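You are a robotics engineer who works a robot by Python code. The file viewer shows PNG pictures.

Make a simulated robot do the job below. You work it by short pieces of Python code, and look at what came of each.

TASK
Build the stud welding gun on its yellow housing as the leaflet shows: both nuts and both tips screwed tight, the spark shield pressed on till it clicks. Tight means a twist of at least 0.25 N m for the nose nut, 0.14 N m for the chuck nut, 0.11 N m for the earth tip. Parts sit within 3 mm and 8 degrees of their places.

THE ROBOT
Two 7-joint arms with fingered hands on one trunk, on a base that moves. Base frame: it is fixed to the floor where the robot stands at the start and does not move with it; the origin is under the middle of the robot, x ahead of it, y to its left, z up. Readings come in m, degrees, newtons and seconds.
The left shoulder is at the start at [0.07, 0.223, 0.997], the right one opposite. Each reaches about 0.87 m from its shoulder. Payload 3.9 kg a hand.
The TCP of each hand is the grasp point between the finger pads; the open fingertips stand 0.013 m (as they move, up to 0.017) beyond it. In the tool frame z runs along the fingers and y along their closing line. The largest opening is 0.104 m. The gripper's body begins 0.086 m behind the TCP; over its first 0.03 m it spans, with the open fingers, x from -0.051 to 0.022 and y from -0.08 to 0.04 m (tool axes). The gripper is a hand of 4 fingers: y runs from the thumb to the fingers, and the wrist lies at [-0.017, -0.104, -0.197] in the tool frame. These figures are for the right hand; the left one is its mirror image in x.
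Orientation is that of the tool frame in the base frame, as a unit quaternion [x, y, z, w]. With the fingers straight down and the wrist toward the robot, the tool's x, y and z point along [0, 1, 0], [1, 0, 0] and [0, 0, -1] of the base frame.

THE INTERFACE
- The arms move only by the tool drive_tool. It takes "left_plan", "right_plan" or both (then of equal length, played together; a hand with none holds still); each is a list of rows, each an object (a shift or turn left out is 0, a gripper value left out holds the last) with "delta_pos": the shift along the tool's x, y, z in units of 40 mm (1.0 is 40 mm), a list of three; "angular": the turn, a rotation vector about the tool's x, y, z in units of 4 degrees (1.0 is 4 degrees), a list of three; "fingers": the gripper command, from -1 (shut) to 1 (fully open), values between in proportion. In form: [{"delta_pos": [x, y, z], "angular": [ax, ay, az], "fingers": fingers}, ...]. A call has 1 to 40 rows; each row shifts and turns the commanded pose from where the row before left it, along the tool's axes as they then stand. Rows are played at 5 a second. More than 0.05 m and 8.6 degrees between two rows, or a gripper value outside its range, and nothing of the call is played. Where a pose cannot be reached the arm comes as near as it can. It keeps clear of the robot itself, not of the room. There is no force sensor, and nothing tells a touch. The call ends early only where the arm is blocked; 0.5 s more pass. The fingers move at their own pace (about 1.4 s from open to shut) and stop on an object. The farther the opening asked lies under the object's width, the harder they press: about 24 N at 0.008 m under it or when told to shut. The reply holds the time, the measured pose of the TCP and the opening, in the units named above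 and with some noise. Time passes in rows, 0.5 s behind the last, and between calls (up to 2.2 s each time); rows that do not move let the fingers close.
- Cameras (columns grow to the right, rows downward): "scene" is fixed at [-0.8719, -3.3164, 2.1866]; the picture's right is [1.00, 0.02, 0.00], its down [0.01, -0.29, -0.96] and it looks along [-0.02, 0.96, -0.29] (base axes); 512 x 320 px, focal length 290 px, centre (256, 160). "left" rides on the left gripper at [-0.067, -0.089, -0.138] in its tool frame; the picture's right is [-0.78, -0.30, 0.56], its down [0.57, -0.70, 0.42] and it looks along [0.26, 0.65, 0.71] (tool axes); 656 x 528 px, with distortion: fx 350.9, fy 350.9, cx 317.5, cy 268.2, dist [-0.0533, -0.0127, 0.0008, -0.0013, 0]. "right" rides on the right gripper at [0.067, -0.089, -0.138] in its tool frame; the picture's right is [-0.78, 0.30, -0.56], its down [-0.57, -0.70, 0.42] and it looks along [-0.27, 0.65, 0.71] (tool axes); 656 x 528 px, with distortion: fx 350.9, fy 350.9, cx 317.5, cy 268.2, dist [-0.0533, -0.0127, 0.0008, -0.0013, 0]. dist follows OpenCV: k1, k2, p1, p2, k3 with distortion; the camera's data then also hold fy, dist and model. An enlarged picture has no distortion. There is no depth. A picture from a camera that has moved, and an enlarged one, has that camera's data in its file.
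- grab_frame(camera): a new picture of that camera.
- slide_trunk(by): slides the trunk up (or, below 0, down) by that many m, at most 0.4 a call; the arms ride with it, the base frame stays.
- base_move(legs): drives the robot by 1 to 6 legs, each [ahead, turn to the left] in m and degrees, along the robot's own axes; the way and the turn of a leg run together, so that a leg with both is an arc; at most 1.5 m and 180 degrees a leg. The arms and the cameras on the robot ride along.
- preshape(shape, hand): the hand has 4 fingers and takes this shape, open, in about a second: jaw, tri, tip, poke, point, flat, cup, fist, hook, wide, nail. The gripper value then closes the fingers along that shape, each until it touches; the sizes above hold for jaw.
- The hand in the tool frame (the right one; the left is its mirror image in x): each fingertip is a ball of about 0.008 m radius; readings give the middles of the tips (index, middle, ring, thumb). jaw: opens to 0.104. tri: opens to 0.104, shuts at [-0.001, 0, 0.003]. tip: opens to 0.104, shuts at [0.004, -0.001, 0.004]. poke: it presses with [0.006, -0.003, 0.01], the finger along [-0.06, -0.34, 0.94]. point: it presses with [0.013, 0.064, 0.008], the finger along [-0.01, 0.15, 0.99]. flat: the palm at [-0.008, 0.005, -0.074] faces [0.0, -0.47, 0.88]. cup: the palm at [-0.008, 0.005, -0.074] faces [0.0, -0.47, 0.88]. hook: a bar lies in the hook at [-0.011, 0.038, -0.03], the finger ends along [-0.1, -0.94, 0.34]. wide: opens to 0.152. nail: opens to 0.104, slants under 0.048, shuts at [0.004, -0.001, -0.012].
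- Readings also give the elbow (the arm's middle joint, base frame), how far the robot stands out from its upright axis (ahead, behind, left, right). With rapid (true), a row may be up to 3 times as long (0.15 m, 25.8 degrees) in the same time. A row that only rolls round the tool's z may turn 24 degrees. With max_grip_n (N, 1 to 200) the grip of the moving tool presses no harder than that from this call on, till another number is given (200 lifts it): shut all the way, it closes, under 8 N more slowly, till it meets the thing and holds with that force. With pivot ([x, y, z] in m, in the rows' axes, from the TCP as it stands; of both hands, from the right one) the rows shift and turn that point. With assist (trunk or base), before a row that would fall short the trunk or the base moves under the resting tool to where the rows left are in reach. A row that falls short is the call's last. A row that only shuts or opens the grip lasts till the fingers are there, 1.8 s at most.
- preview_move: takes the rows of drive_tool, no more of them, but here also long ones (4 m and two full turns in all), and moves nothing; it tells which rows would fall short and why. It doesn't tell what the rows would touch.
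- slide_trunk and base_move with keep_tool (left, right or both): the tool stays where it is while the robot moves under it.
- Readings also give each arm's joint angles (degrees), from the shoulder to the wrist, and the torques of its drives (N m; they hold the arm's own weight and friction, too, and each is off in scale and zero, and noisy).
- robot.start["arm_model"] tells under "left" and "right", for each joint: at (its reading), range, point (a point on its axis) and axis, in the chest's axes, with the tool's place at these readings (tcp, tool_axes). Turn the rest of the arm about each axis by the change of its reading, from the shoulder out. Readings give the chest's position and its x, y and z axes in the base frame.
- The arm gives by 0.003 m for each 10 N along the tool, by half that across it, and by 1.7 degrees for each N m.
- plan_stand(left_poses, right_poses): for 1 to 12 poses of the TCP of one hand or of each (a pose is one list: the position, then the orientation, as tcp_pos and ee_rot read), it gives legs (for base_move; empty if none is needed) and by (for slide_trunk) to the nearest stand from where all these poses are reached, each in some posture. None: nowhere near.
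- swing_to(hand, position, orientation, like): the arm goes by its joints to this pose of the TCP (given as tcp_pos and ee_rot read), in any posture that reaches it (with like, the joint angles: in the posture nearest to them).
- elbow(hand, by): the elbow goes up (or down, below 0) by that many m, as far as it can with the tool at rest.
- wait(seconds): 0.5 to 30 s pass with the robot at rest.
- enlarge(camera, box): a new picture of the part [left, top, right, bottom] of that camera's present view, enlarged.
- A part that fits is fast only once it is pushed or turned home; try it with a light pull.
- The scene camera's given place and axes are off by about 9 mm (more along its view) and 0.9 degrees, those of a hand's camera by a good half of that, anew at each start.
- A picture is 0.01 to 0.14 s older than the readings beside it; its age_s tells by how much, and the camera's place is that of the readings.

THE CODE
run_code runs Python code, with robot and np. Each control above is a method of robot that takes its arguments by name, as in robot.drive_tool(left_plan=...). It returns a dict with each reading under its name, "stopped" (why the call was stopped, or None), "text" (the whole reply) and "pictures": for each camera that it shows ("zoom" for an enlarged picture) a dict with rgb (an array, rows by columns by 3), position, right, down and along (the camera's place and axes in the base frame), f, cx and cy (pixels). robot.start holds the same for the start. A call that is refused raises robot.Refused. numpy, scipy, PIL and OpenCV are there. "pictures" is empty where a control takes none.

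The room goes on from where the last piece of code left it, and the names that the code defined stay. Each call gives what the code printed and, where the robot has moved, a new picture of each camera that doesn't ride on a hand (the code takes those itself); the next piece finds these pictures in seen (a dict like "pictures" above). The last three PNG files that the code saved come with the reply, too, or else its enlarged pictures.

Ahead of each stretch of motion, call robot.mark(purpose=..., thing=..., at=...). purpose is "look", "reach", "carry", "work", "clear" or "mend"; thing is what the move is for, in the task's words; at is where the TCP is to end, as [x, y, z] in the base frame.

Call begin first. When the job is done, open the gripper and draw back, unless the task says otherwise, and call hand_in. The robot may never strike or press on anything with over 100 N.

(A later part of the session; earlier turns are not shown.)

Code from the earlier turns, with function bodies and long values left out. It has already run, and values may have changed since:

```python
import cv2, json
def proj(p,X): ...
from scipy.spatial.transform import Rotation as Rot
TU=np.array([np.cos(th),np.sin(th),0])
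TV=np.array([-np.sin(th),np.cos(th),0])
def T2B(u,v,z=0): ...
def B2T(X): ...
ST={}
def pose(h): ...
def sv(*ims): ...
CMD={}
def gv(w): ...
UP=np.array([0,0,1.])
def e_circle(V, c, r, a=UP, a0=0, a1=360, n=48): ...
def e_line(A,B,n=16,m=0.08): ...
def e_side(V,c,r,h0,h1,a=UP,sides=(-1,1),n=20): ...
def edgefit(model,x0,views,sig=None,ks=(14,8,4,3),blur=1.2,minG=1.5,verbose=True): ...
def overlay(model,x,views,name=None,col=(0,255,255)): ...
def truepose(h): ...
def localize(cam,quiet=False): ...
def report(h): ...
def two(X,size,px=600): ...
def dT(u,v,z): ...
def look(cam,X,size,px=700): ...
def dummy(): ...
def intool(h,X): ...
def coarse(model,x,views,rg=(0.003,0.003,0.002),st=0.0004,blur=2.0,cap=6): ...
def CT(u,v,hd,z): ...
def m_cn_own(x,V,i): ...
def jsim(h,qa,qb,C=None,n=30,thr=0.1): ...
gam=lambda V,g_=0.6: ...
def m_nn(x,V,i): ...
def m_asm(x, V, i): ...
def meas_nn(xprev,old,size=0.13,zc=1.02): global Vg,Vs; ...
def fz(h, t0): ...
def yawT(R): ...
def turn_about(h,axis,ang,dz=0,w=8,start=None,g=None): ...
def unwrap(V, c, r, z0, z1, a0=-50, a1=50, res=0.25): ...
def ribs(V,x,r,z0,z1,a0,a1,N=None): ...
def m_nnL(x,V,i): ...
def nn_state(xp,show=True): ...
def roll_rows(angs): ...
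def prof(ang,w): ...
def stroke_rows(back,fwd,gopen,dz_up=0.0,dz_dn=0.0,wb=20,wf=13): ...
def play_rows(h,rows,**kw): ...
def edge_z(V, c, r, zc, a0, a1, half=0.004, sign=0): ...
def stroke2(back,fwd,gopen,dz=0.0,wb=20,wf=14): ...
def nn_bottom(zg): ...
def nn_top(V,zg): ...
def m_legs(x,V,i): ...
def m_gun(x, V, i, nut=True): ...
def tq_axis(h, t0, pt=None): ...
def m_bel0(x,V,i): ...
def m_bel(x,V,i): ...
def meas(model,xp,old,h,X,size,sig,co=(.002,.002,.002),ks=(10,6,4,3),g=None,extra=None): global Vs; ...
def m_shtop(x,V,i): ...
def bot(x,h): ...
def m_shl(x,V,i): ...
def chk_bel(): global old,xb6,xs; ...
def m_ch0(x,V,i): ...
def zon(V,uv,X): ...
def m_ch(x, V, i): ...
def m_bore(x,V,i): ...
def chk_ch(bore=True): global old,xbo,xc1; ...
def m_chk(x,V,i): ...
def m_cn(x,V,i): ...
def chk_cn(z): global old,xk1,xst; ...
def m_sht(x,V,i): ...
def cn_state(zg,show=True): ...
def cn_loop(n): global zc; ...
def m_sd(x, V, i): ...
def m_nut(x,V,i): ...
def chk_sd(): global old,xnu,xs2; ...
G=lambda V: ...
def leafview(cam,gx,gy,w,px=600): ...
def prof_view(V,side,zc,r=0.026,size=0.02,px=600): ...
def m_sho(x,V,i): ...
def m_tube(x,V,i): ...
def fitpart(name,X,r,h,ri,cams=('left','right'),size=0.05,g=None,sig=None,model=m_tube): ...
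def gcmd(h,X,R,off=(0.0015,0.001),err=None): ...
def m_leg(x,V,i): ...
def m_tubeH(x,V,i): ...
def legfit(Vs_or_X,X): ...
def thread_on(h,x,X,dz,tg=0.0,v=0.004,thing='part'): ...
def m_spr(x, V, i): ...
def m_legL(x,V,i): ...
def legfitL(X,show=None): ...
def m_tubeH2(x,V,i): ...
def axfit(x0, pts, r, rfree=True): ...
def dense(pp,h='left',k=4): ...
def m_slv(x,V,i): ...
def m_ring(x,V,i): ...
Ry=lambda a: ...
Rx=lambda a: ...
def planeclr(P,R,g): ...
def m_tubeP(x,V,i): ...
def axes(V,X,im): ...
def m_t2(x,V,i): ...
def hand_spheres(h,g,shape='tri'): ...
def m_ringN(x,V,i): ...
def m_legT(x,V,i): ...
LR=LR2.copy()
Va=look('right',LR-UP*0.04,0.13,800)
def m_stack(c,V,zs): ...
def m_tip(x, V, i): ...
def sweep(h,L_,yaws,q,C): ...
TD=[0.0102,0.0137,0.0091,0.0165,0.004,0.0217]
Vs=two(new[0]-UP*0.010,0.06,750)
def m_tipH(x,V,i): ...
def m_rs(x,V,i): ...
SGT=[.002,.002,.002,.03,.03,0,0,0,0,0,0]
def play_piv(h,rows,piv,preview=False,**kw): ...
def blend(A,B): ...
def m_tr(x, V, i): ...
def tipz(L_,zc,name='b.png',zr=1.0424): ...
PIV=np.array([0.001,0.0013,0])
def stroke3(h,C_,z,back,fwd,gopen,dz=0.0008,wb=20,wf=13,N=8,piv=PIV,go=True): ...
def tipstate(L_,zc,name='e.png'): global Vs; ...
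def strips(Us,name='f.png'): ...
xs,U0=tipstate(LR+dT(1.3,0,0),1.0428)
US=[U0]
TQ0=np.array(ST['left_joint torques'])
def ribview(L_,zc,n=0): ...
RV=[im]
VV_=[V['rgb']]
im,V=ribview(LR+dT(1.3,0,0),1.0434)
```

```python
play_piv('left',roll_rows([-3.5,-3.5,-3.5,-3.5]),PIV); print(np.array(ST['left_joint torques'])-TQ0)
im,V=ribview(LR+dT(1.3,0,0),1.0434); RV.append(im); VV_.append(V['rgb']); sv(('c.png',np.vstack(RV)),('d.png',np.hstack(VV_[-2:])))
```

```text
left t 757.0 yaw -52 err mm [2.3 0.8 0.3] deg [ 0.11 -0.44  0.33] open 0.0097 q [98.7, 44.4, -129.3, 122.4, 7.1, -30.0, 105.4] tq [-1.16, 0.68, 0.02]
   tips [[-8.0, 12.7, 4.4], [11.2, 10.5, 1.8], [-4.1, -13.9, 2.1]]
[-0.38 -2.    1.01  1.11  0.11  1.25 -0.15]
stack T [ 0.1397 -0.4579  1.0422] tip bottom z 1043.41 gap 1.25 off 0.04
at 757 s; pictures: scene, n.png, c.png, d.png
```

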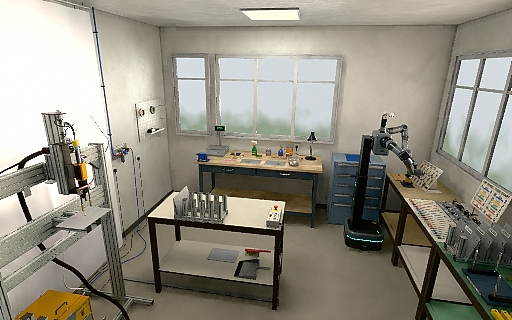

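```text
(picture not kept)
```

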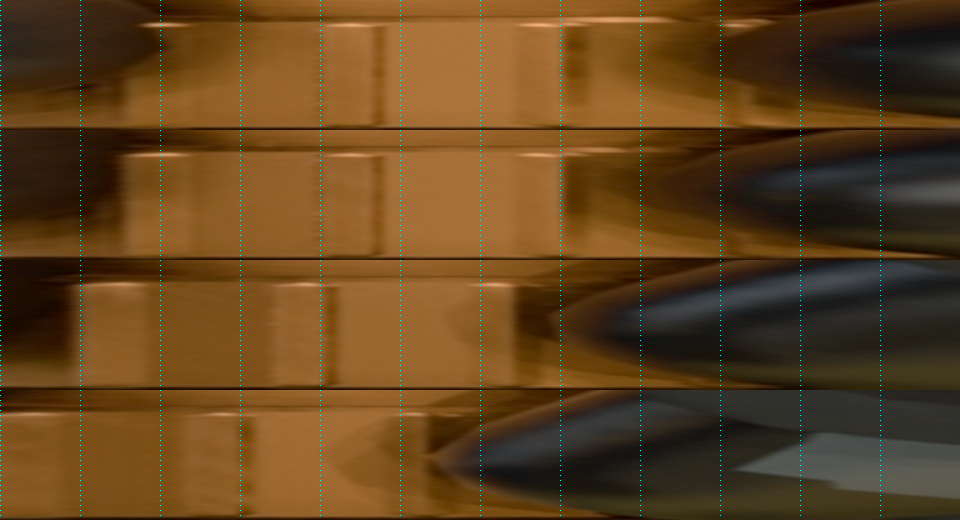

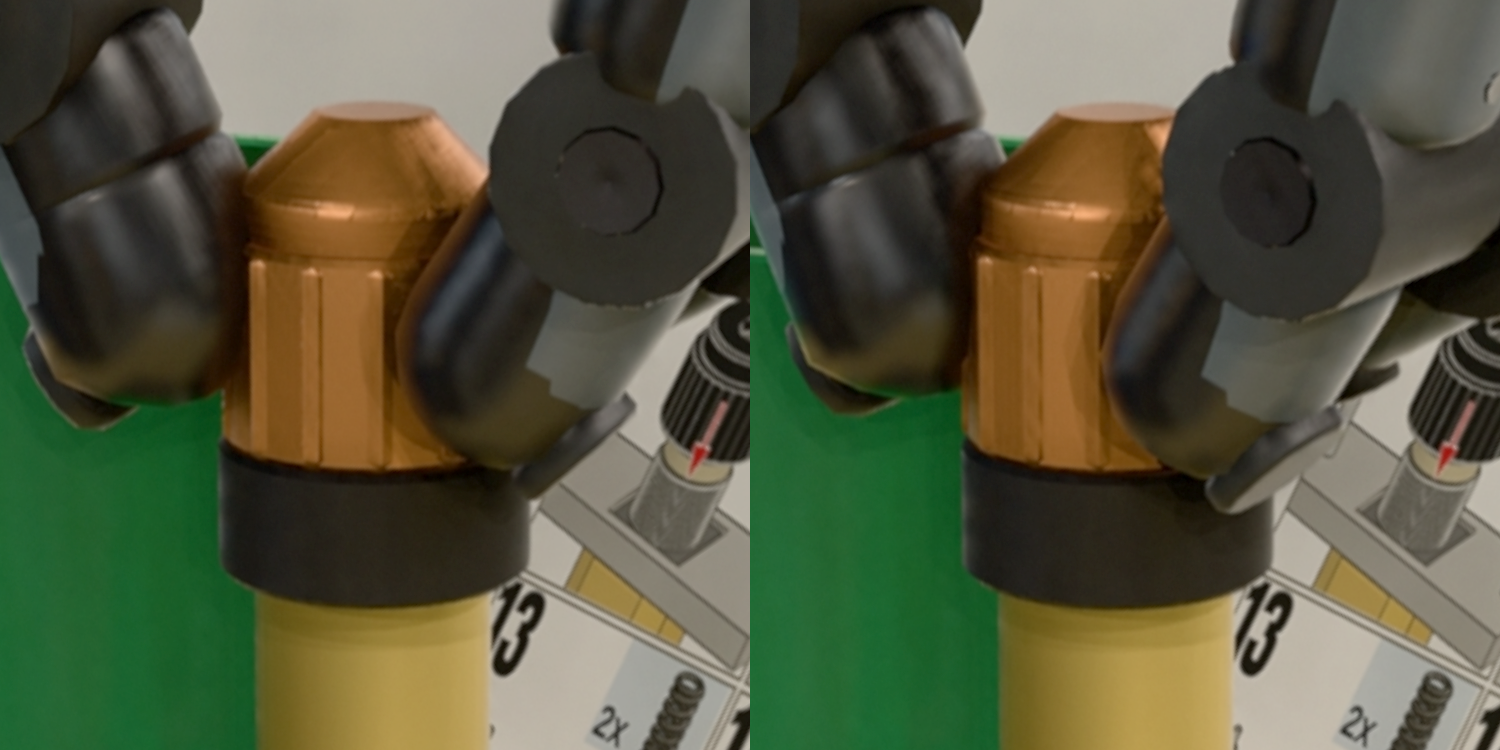

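```python
def lview(L_,zc):
    p,R=pose('left'); X=p+R@np.array([0.001,0.002,0.005]); return gam(look('left',X,0.04,600),0.75)['rgb']
LV=[lview(LR,1.0434)]
play_piv('left',roll_rows([-4,-6,-6,-4]),PIV); print(np.array(ST['left_joint torques'])-TQ0)
im,V=ribview(LR+dT(1.0,0,0),1.0434); RV.append(im); VV_.append(V['rgb']); LV.append(lview(LR,1.0434)); sv(('e.png',np.vstack(RV)),('f.png',np.hstack(VV_[-2:])),('g.png',np.hstack(LV)))
```

```text
left t 758.3 yaw -72 err mm [ 4.4 -0.6 -0. ] deg [-0.31 -0.48 -0.05] open 0.0058 q [98.6, 45.6, -129.9, 115.3, -0.6, -9.9, 95.3] tq [-0.52, 1.34, 0.2]
   tips [[-7.5, 12.0, 4.3], [10.8, 2.9, -0.2], [9.7, -6.6, -0.9]]
[-1.21 -2.61 -0.16  2.39  0.75  1.91  0.03]
stack T [ 0.1381 -0.4579  1.0423] tip bottom z 1043.71 gap 1.44 off -0.07
at 758 s; pictures: scene, e.png, f.png, g.png
```

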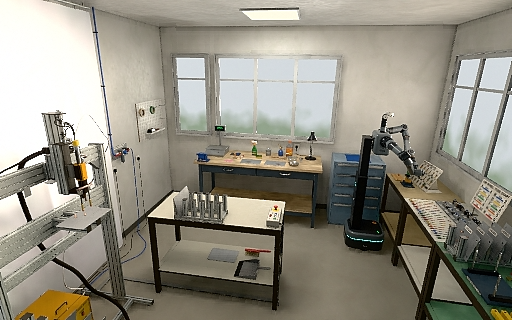

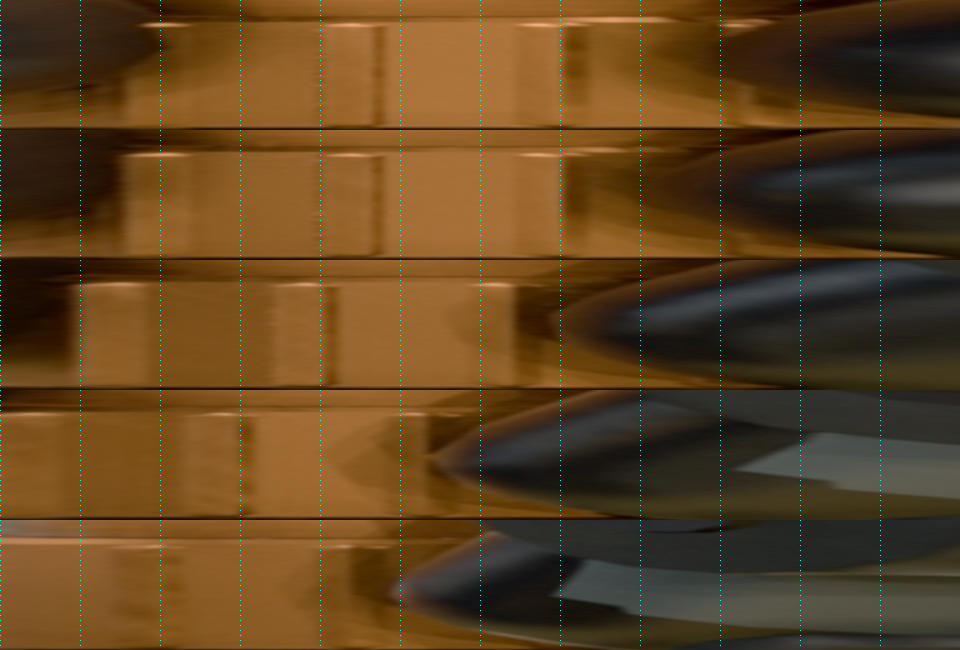

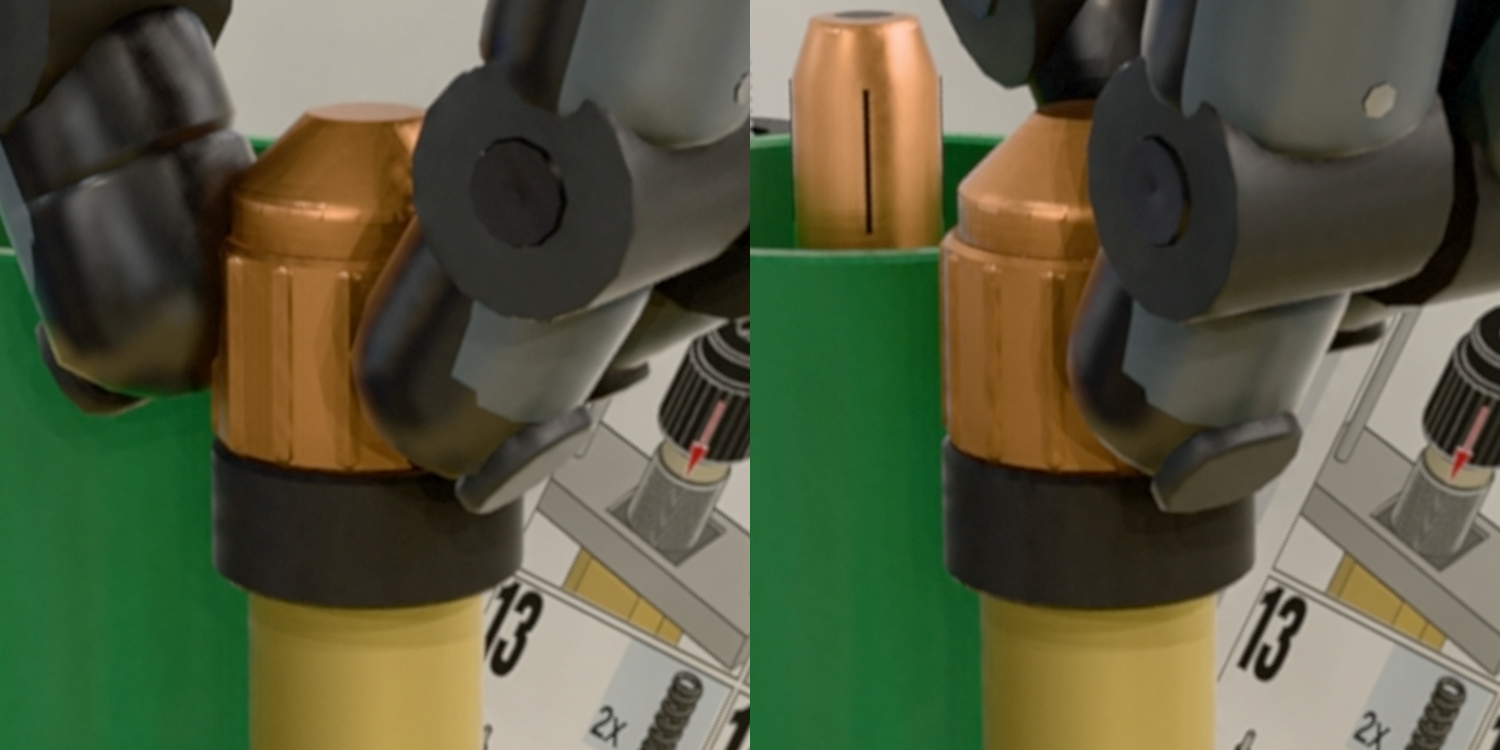

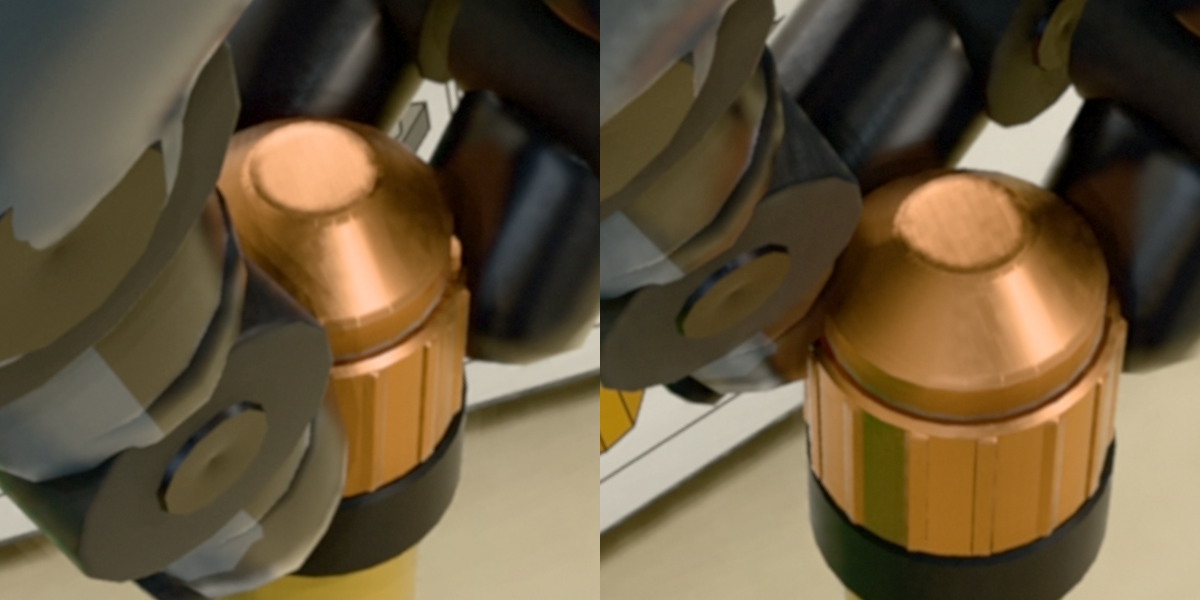

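```python
localize('left'); before=truepose('left')
robot.mark(purpose='work',thing='copper tip',at=list(map(float,CMD['left'][0])))
play_piv('left',[{'fingers':gv(0.026)}],PIV); dummy()
```

```text
loc l758.3 51 rms 0.55 [ 1.35  0.54 -0.02] [-0.021  0.01   0.026]
left t 760.0 yaw -72 err mm [ 1.  -0.2  0.4] deg [-0.21 -0.25 -0.28] open 0.0254 q [98.7, 45.6, -130.0, 115.5, -0.6, -9.8, 95.3] tq [-0.23, -0.02, 0.19]
   tips [[-9.1, 21.0, 4.1], [11.1, 21.6, 4.3], [0.1, -22.9, 3.3]]
at 760 s; pictures: scene, n.png
```

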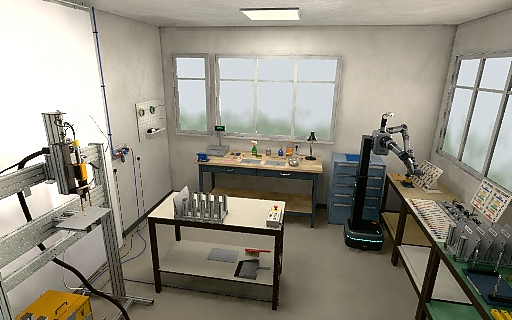

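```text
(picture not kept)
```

```python
localize('left'); after=report('left'); print('springback mm (tool)',(after[1].T@(after[0]-before[0])*1000).round(2),np.degrees(Rot.from_matrix(after[1]@before[1].T).as_rotvec()).round(2))
im,V=ribview(LR+dT(0,0,0),1.0434); RV.append(im)
Va2=look('right',LR-UP*0.04,0.13,800); Vl=look('left',LR,0.06,800)
x=np.r_[LR[:2],1.0433,0,0,TD]; x=coarse(m_tipH,x,[Vl,V],rg=(.003,.002,0)); x=edgefit(m_tipH,x,[Vl,V],sig=[.002,.002,.001,.005,.005,0,0,0,0,0,0],ks=(6,4,3)); print('tip T',B2T(x[:3]).round(4),'in tool',(intool('left',x[:3])*1000).round(1))
sv(('h.png',np.hstack([blend(Va,Va2),overlay(m_tipH,x,[Vl])])),('a.png',np.vstack(RV[-3:])))
```

```text
loc l760.0 44 rms 0.44 [0.91 0.63 0.64] [-0.026 -0.036 -0.002]
left true-cmd mm [ 2.7 -0.5  0.5] deg [-0.19 -0.29 -0.22]
springback mm (tool) [-3.18 -0.83 -0.12] [ 0.08  0.04 -0.24]
stack T [ 0.139  -0.4579  1.0424] tip bottom z 1043.65 gap 1.30 off 0.01
fit inliers 0.40 med px 0.33
tip T [ 0.1389 -0.4582  1.0437] in tool [-1.8  0.6 12.4]
at 760 s; pictures: n.png, h.png, a.png
```

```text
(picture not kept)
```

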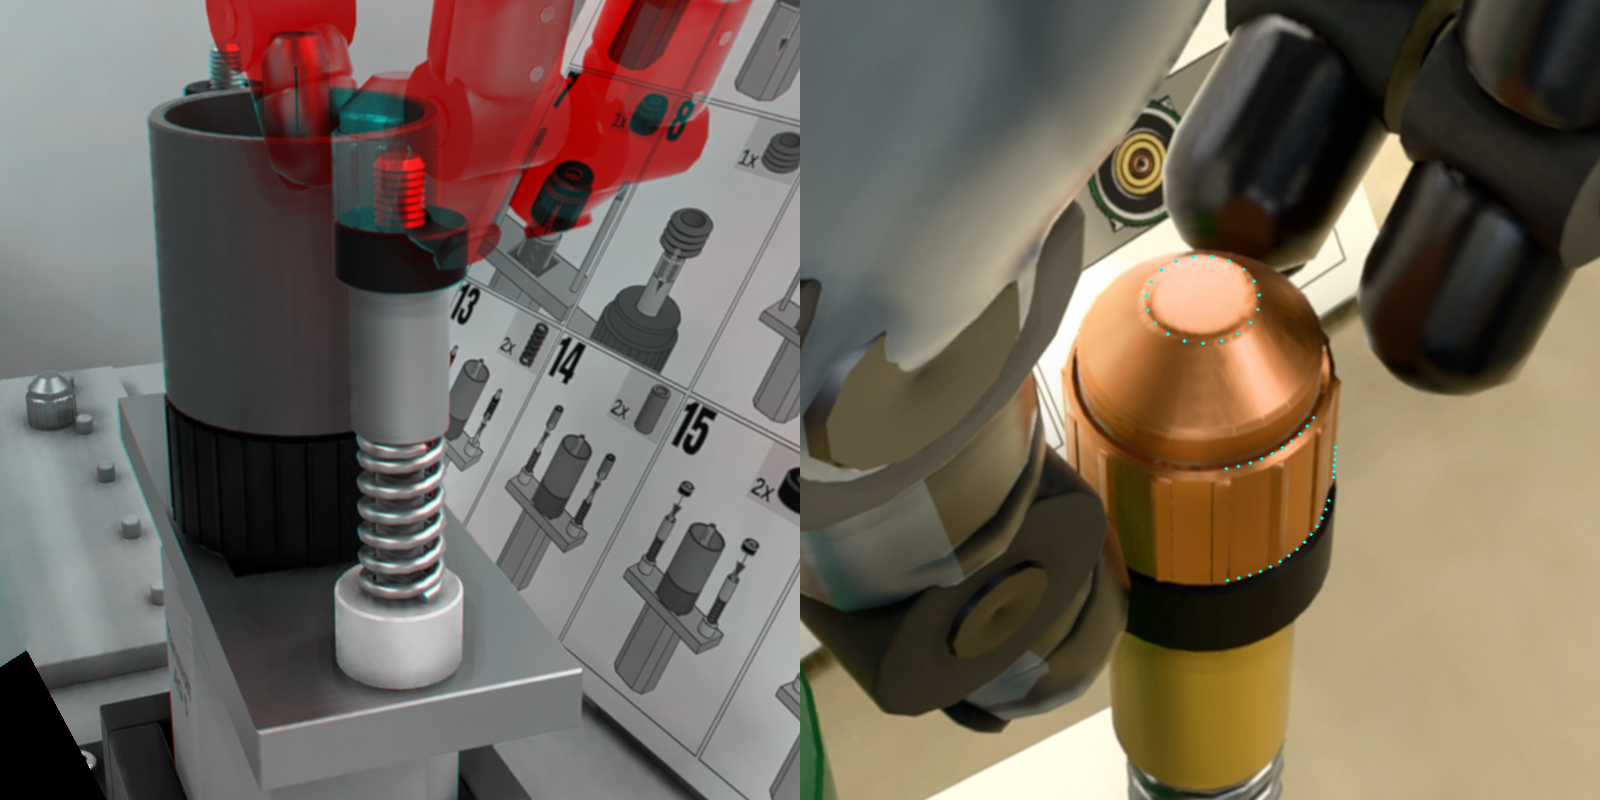

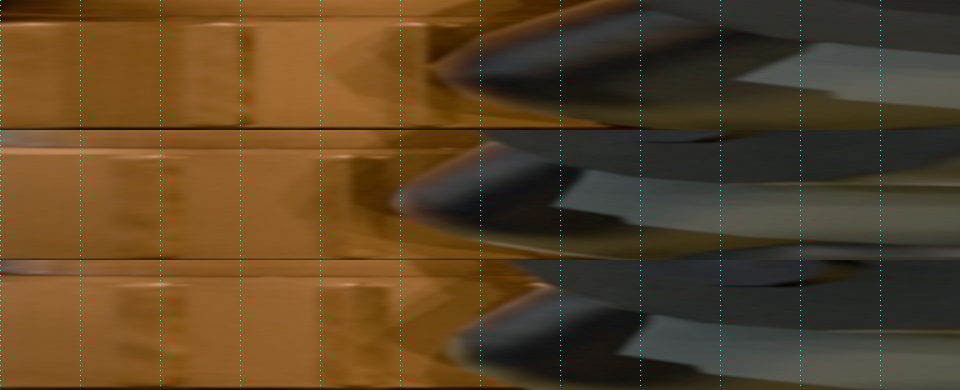

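```python
LRn=x[:3].copy(); PV2=np.array([0.0025,0.0025,0])
p,R=CMD['left']; c=p+R@PV2; tgt=np.r_[(LRn-np.array([0.0007,0,0]))[:2],1.0553]
rb=roll_rows(prof(44,16)); b={'angular':[0,0,-2.0],'delta_pos':list(R.T@(tgt-c)/0.04)}
robot.mark(purpose='work',thing='copper tip',at=list(map(float,tgt)))
play_piv('left',[b]+rb+[{'angular':[0,0,0]},{'fingers':-1}],PV2,max_grip_n=24)
localize('left'); s0=report('left'); print('in tool',(intool('left',LRn)*1000).round(1))
im,V=ribview(LR,1.0434); RV2=[im]; VV_=[V['rgb']]
def twist(angs,du):
    p,R=CMD['left']; rows=[]
    for a_ in angs:
        rows.append({'angular':[0,0,-a_/4],'delta_pos':list(R.T@du*(a_/sum(angs))/0.04)}); R=R@Rot.from_rotvec([0,0,np.radians(-a_)]).as_matrix()
    return rows
play_piv('left',twist([-4,-7,-7,-7,-6,-4],dT(-1.0,0,0)),PV2)
localize('left'); s1=report('left'); print('in tool',(intool('left',LRn)*1000).round(1))
im,V=ribview(LR,1.0434); RV2.append(im); VV_.append(V['rgb']); sv(('b.png',np.vstack(RV2)),('c.png',np.hstack(VV_)),('d.png',lview(LR,1.0434)))
```

```text
left t 762.8 yaw -20 err mm [-1.4 -2.6 -0.4] deg [ 0.14  0.22 -0.58] open 0.0076 q [96.5, 37.3, -123.9, 126.7, 22.3, -57.9, 123.6] tq [-0.9, -0.64, 0.1]
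   tips [[-6.7, 8.1, 4.0], [10.7, 13.9, 4.3], [0.0, -13.4, 2.3]]
loc l762.8 77 rms 0.75 [0.31 1.34 0.94] [0.021 0.027 0.019]
left true-cmd mm [ 0.3 -1.3  1.6] deg [ 0.04  0.03 -0.5 ]
in tool [ 3.8  2.2 13.2]
stack T [ 0.1389 -0.4579  1.0424] tip bottom z 1043.37 gap 0.97 off -0.39
left t 764.6 yaw -55 err mm [-0.7 -3.1  1. ] deg [ 0.    0.   -0.23] open 0.0039 q [99.2, 44.6, -129.7, 122.1, 5.5, -26.9, 104.4] tq [-0.34, -0.81, -0.09]
   tips [[-7.5, -1.0, 1.3], [11.0, 13.1, 4.1], [-3.6, -6.6, 1.3]]
loc l764.6 44 rms 0.47 [-0.06  0.58  0.5 ] [-0.082 -0.089  0.085]
left true-cmd mm [ 0.  -1.9  2.4] deg [ 0.03 -0.17 -0.09]
in tool [ 4.7  1.6 14. ]
stack T [ 0.1414 -0.4579  1.0423] tip bottom z 1043.64 gap 1.30 off 0.73
at 765 s; pictures: scene, b.png, c.png, d.png
```

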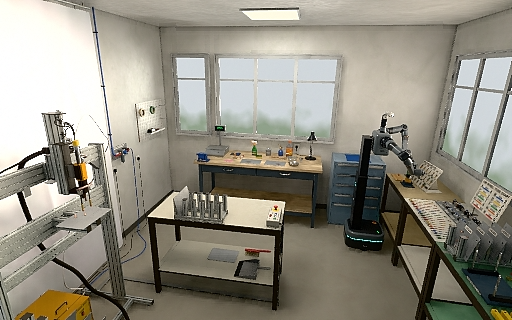

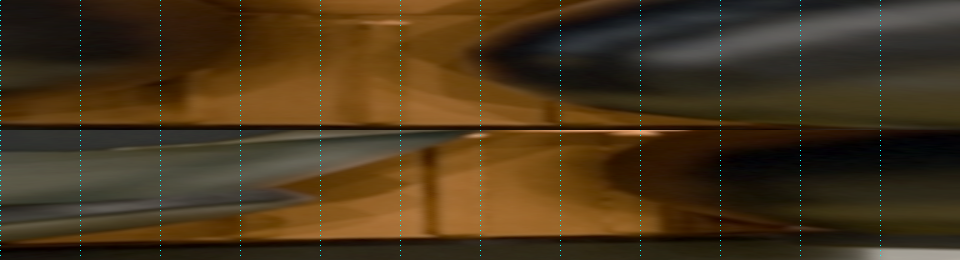

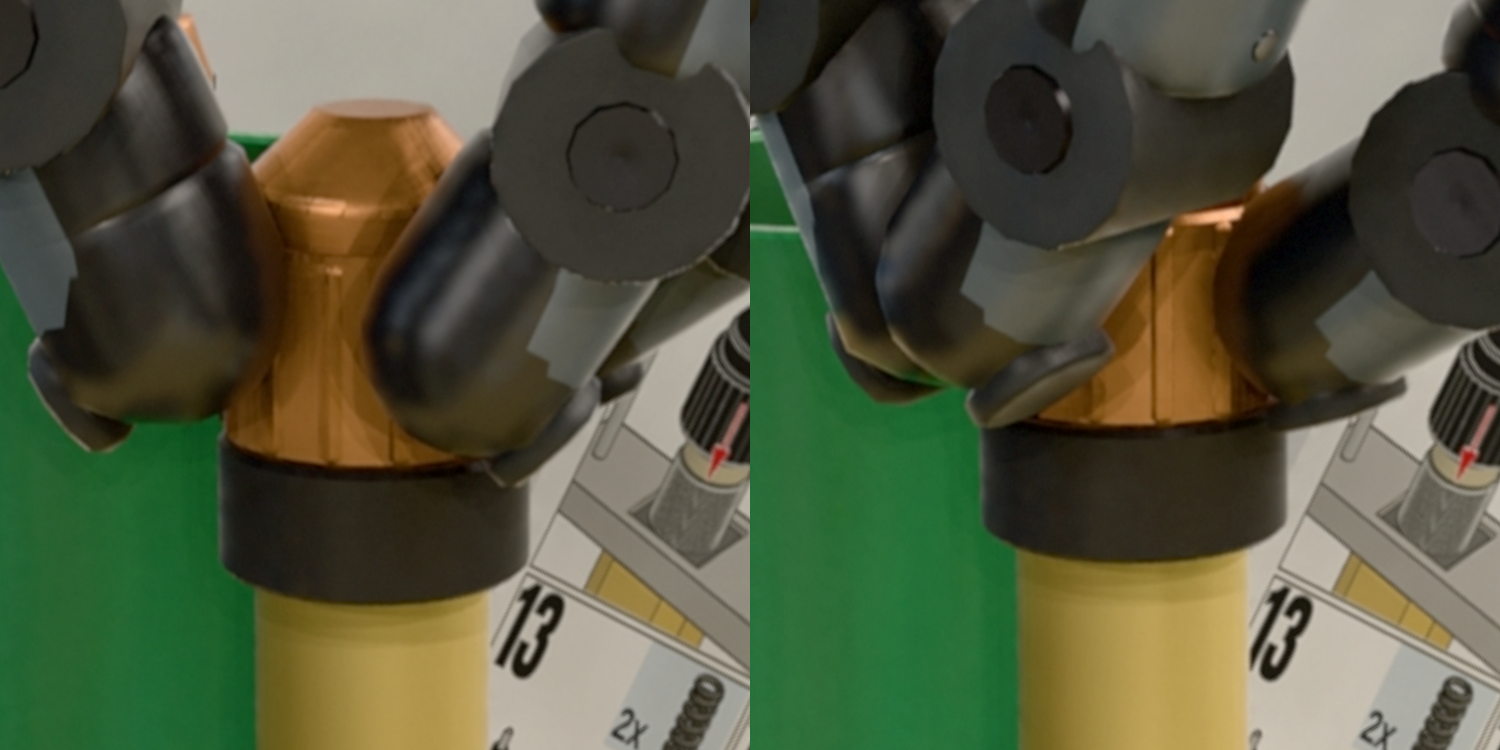

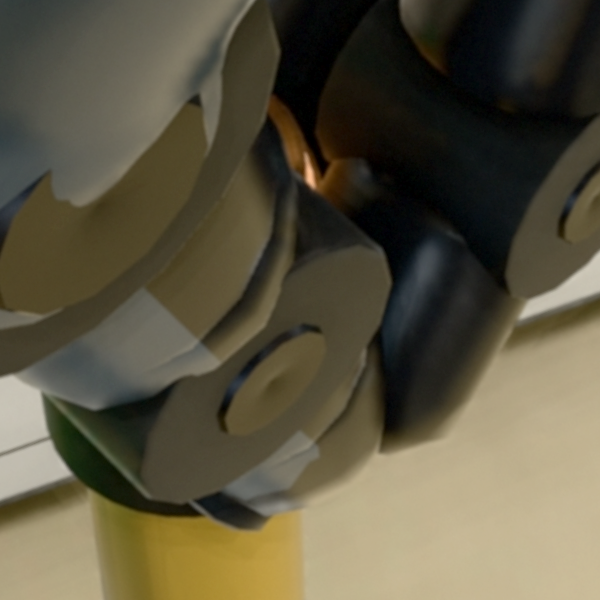

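```python
import inspect
robot.mark(purpose='clear',thing='copper tip',at=list(map(float,CMD['left'][0])))
play_piv('left',[{'fingers':gv(0.026)}],PV2)
localize('left'); s2=truepose('left')
print('springback mm',((s2[0]-s1[0])*1000).round(2),np.degrees(Rot.from_matrix(s2[1]@s1[1].T).as_rotvec()).round(2))
localize('right',quiet=True)
Vb=look('right',LR-UP*0.04,0.13,800)
sv(('r1a.png',blend(Va,Vb)))
im,V=ribview(LR,1.0435)
sv(('r1b.png',np.hstack([V['rgb'][:600,:750],lview(LR,1.0435)])))
sv(('r1c.png',gam(Vb,0.8)['rgb']))
```

```text
left t 765.8 yaw -55 err mm [-0.2 -0.8  0.3] deg [ 0.03 -0.11 -0.12] open 0.0261 q [99.0, 44.7, -129.8, 121.9, 5.4, -26.7, 104.3] tq [-0.58, -0.24, 0.16]
   tips [[-8.9, 21.5, 4.1], [11.2, 21.6, 3.9], [0.4, -21.6, 2.1]]
loc l765.8 24 rms 0.47 [ 0.3   0.45 -0.1 ] [ 0.044 -0.049  0.066]
springback mm [ 1.79  2.23 -1.06] [ 0.02 -0.03  0.06]
stack T [ 0.1415 -0.4579  1.0422] tip bottom z 1043.60 gap 1.35 off -0.16
at 766 s; pictures: scene, n.png, r1b.png, r1c.png
```

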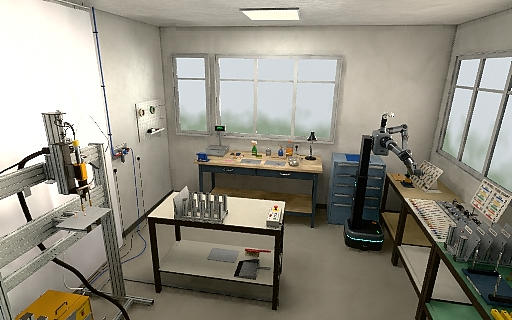

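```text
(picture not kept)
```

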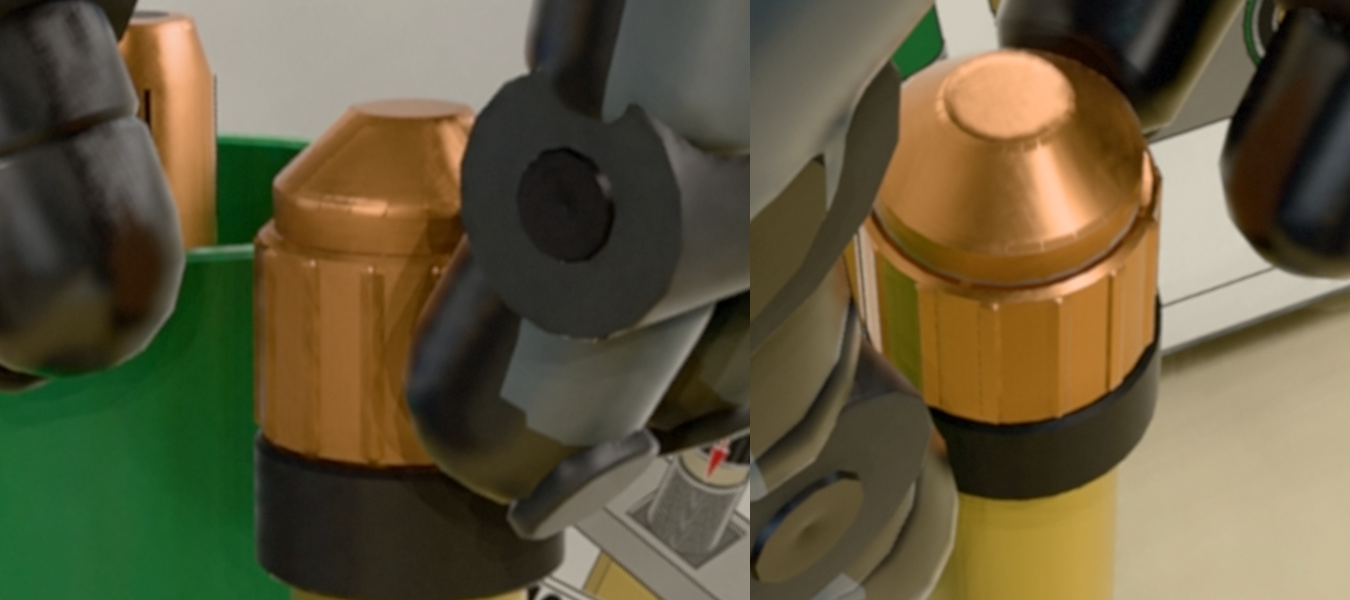

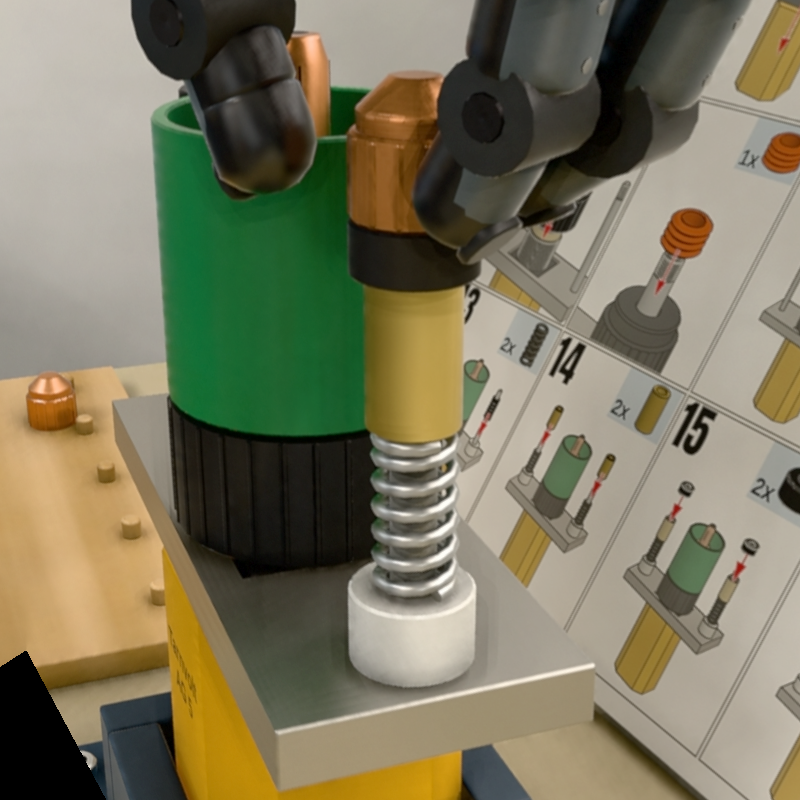

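```python
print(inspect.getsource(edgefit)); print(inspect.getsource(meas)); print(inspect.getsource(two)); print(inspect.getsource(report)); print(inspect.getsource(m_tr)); print(TD, SGT)
RB0=im.copy()
X0=T2B([0.1415,-0.4579,1.0436]); print(intool('left',X0)*1000)
```

```text
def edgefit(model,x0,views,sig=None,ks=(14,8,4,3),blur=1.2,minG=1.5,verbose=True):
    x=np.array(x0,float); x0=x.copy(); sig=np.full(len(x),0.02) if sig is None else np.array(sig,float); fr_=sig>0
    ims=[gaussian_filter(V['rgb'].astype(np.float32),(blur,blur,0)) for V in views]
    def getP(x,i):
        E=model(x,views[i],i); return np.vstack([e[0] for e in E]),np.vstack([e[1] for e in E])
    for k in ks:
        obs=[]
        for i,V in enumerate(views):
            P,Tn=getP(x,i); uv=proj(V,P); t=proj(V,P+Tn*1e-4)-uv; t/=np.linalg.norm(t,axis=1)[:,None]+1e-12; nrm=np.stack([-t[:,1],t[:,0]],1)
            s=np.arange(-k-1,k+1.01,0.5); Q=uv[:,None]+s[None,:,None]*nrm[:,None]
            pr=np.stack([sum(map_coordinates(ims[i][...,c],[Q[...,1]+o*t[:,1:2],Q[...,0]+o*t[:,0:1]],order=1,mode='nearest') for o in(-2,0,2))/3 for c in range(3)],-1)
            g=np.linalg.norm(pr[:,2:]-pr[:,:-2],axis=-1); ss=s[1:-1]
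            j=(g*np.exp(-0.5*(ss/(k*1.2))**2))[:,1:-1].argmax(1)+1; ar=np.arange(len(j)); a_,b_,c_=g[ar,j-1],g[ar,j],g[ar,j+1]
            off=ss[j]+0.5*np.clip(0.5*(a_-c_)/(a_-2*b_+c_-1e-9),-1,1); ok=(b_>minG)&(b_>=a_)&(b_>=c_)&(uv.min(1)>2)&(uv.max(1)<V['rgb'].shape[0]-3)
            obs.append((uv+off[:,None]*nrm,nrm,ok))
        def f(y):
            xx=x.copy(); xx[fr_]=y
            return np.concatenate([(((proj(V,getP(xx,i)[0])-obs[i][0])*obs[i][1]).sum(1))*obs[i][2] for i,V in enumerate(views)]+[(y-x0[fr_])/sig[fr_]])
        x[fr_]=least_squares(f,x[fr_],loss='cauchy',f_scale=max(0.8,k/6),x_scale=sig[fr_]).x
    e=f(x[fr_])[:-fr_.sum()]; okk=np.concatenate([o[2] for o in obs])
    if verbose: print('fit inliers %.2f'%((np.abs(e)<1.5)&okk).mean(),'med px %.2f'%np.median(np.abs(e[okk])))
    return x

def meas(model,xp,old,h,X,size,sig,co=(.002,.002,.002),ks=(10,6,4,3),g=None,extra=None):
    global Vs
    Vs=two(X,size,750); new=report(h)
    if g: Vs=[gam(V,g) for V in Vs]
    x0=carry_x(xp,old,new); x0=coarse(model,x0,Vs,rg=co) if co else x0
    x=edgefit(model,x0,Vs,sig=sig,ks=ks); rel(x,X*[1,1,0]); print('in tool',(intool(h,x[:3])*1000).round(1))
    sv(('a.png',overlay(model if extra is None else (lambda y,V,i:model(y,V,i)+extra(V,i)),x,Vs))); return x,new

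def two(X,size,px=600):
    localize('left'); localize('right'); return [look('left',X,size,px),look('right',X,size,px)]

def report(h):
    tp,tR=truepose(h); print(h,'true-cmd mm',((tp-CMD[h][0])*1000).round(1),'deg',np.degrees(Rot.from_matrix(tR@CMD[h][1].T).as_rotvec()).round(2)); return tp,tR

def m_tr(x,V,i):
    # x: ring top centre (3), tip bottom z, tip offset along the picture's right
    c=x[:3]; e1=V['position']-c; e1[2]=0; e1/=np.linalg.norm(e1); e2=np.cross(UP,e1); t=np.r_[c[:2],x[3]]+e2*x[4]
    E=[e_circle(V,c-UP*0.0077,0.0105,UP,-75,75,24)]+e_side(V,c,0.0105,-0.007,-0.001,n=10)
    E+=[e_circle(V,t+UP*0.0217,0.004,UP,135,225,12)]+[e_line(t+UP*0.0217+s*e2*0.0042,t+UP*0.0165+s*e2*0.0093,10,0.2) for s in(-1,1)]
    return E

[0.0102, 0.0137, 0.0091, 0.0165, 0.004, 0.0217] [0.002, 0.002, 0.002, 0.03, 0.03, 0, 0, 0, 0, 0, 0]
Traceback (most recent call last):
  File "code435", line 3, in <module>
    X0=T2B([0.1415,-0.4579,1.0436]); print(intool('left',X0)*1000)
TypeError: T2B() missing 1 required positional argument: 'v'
at 766 s; pictures: none, as the robot has not moved
```

```python
X0=T2B(0.1415,-0.4579,1.0436); print(intool('left',X0)*1000)
def m_top(x,V,i):
    c=x[:3]; a=UP
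    if V['cam']=='left': return [e_circle(V,c+a*0.0217,0.004,a,0,360,24),e_circle(V,c+a*0.0137,0.0093,a,-40,60,14)]
    e1=V['position']-c; e1[2]=0; e1/=np.linalg.norm(e1); e2=np.cross(UP,e1)
    return [e_circle(V,c+a*0.0217,0.004,a,140,220,10),e_line(c+a*0.0217-e2*0.0042,c+a*0.0165-e2*0.0093,10,0.2)]+e_side(V,c,0.0105,-0.008,-0.002,sides=(-1,),n=8)
Vs=[gam(V,0.75) for V in two(X0+UP*0.008,0.05,750)]
x=edgefit(m_top,X0,Vs,sig=[.002]*3,ks=(14,8,4,3)); print(B2T(x).round(4),(intool('left',x)*1000).round(1)); report('left')
sv(('r2a.png',overlay(m_top,x,Vs)))
```

```text
[ 4.44378261  4.1416076  13.0195813 ]
fit inliers 0.42 med px 0.17
[ 0.1414 -0.4581  1.0437] [ 4.2  4.2 13. ]
left true-cmd mm [1.8 0.3 1.3] deg [ 0.05 -0.2  -0.03]
at 766 s; pictures: r2a.png
```

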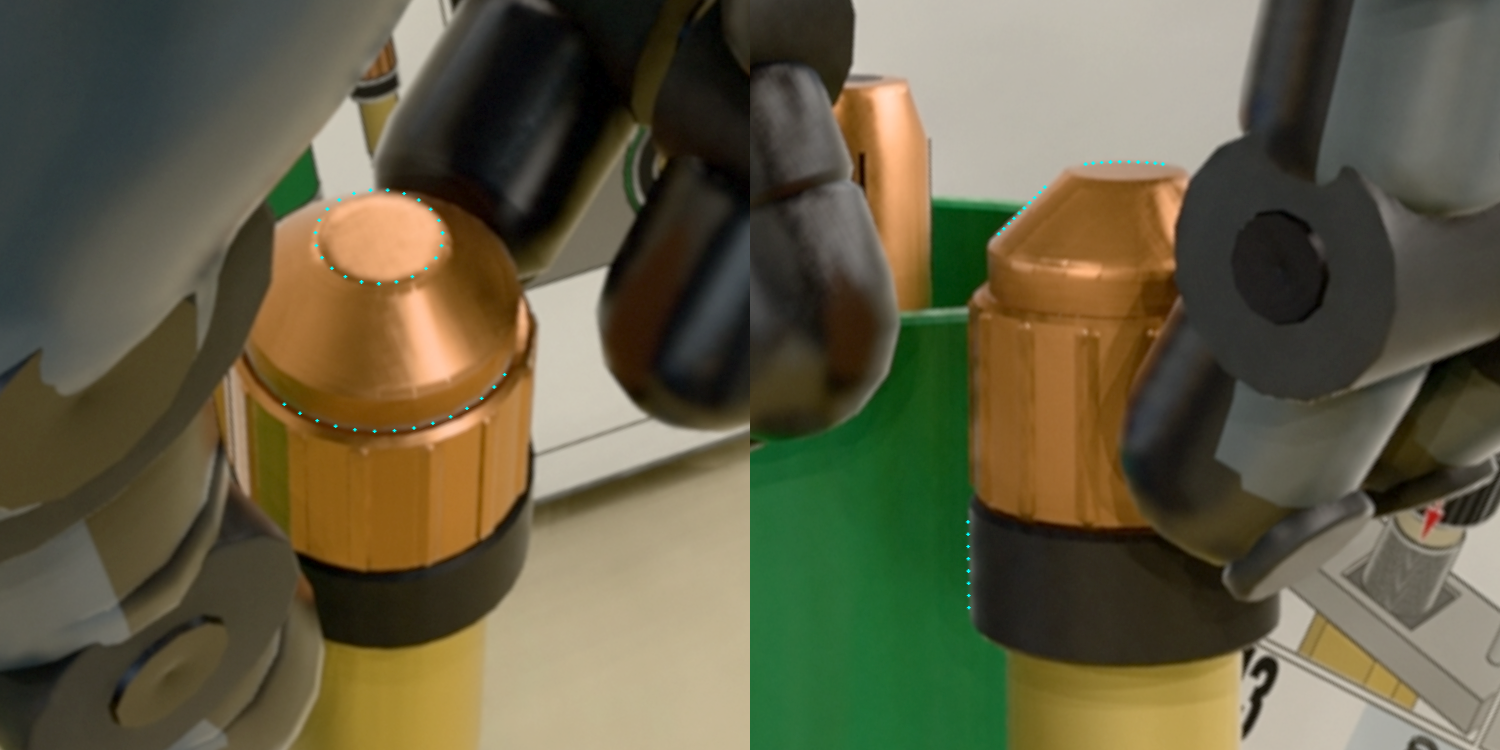

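```python
p,R=CMD['left']; d=np.array([4.2-0.7,4.2-3.0,0])*1e-3
robot.mark(purpose='work',thing='copper tip',at=list(map(float,p+R@d)))
PV3=np.array([0.0007,0.003,0])
rows=[{'delta_pos':list(d/0.04)},{'fingers':-1}]
play_piv('left',rows,PV3,max_grip_n=18)
localize('left'); g0=report('left'); t0=np.array(ST['left_joint torques'])
RB1,V=ribview(x,1.0436); A1=lview(x,0)
play_piv('left',roll_rows([-4,-7,-7,-4]),PV3)
localize('left'); g1=report('left'); print(np.array(ST['left_joint torques'])-t0)
RB2,V=ribview(x,1.0436); A2=lview(x,0)
sv(('r3a.png',np.vstack([RB0,RB1,RB2])),('r3b.png',np.hstack([A1,A2,V['rgb'][:600,100:700]])))
```

```text
left t 767.4 yaw -55 err mm [-0.1 -1.2  0.2] deg [-0.06 -0.25 -0.12] open 0.01 q [99.1, 45.0, -129.8, 121.5, 5.5, -26.1, 104.0] tq [-0.6, -0.15, 0.09]
   tips [[-7.9, 12.2, 5.1], [11.9, 12.0, 4.4], [0.7, -13.9, 1.5]]
loc l767.4 31 rms 0.44 [ 1.54 -0.09  0.15] [-0.065 -0.117  0.019]
left true-cmd mm [ 2.4 -0.2  2.1] deg [-0.03 -0.22 -0.06]
stack T [ 0.1412 -0.4581  1.0423] tip bottom z 1043.49 gap 1.21 off 0.06
left t 768.5 yaw -77 err mm [-0.8 -1.2  0.4] deg [-0.1  -0.35  0.02] open 0.0098 q [98.9, 45.8, -129.9, 114.2, -0.9, -5.4, 91.8] tq [-0.31, -0.26, -0.05]
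   tips [[-7.5, 12.6, 4.0], [11.1, 11.7, 2.7], [-2.2, -14.3, 2.5]]
loc l768.5 60 rms 0.50 [ 1.32  0.4  -0.21] [-0.077 -0.04   0.061]
left true-cmd mm [ 2.2 -0.5  1.6] deg [-0.21 -0.29  0.09]
[ 1.34 -0.13  0.75 -1.29  0.29 -0.11 -0.14]
stack T [ 0.1407 -0.4581  1.0423] tip bottom z 1043.59 gap 1.28 off -1.64
at 769 s; pictures: scene, n.png, r3a.png, r3b.png
```

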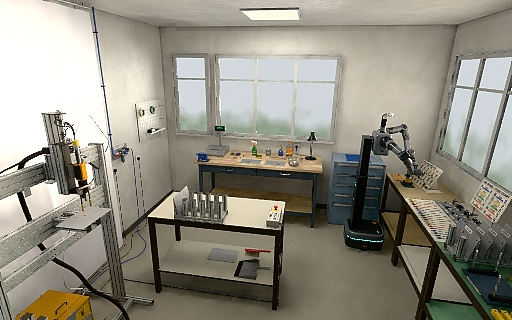

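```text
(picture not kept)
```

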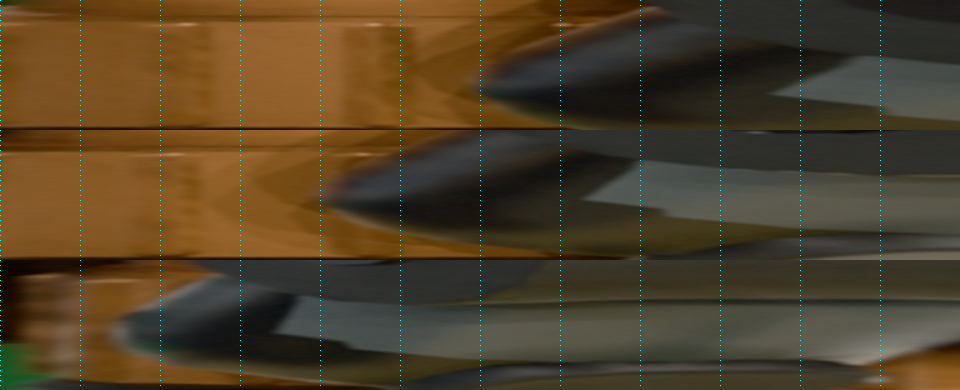

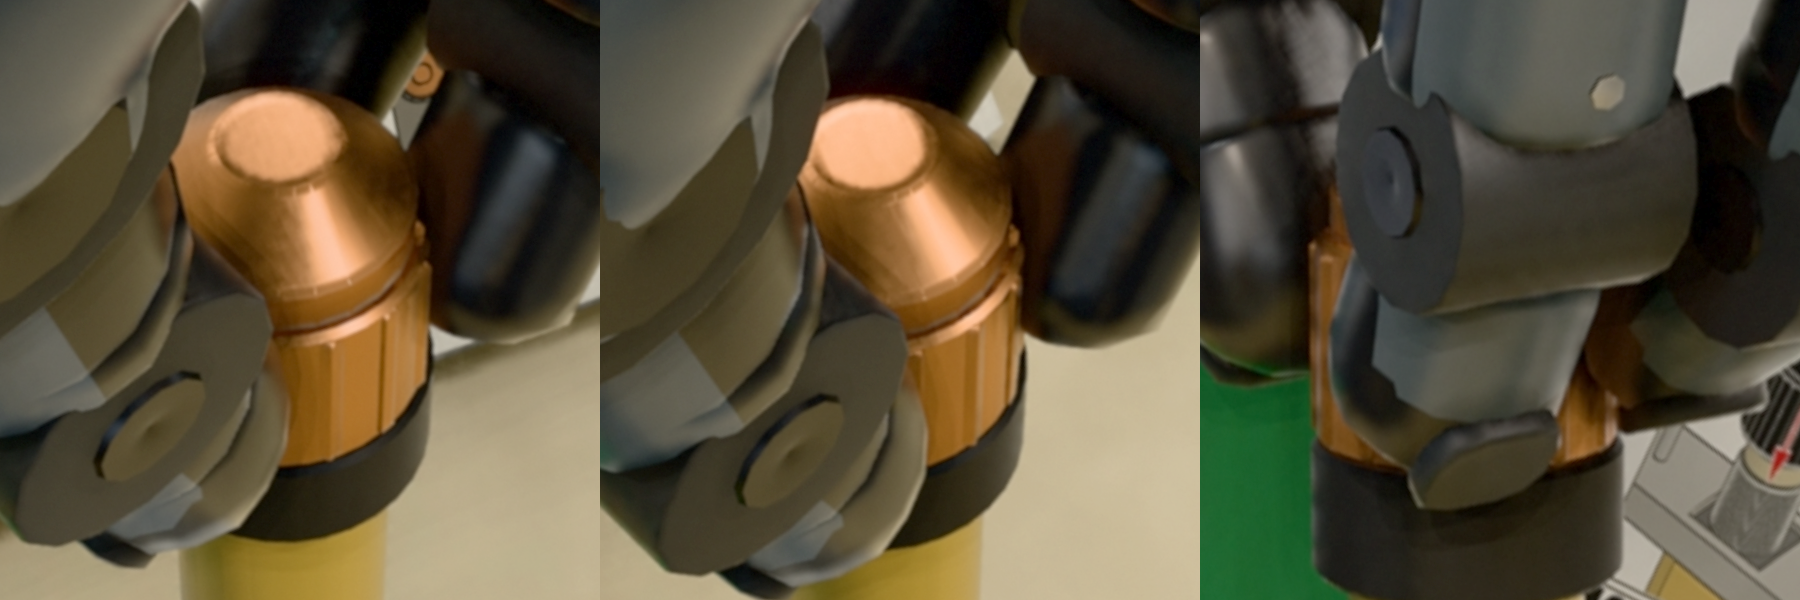

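```python
p,R=pose('left'); X=p+R@np.array([0.001,0.002,0.005]); VL=gam(look('left',X,0.04,600),0.75)
def m_topL(x,V,i):
    c=x[:3]; a=UP
    return [e_circle(V,c+a*0.0217,0.004,a,0,360,24),e_circle(V,c+a*0.0137,0.0093,a,0,60,14),e_circle(V,c,0.0102,a,0,70,14),e_circle(V,c-a*0.0089,0.0105,a,-10,70,14)]
def unwrapL(V,x0,name=None):
    y=edgefit(m_topL,x0,[V],sig=[.001,.001,.0003],ks=(14,8,4,3),verbose=False)
    tp,tR=truepose('left'); e1=-tR[:,1].copy(); e1[2]=0; e1/=np.linalg.norm(e1); e2=np.cross(UP,e1)
    A=np.radians(np.arange(-10,110,0.125)); Z=np.linspace(0.016,0.000,130)
    P=y[None,None]+0.0101*(np.cos(A)[None,:,None]*e1+np.sin(A)[None,:,None]*e2)+Z[:,None,None]*UP
    m=proj(V,P.reshape(-1,3)).reshape(len(Z),len(A),2).astype(np.float32); im=cv2.remap(V['rgb'],m[...,0],m[...,1],cv2.INTER_LINEAR); im[::5,::80]=(0,255,255)
    print('in tool',(intool('left',y)*1000).round(2)); return im,overlay(m_topL,y,[V])
o=[]
for A in (A1,A2,VL['rgb']):
    V=dict(VL); V['rgb']=A; o.append(unwrapL(V,x))
sv(('r4a.png',np.vstack([a[0] for a in o])),('r4b.png',np.hstack([a[1] for a in o[:2]])))
```

```text
in tool [ 0.58  3.55 14.5 ]
in tool [ 0.46  2.99 14.62]
in tool [ 0.48  3.01 14.69]
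at 769 s; pictures: r4a.png, r4b.png
```

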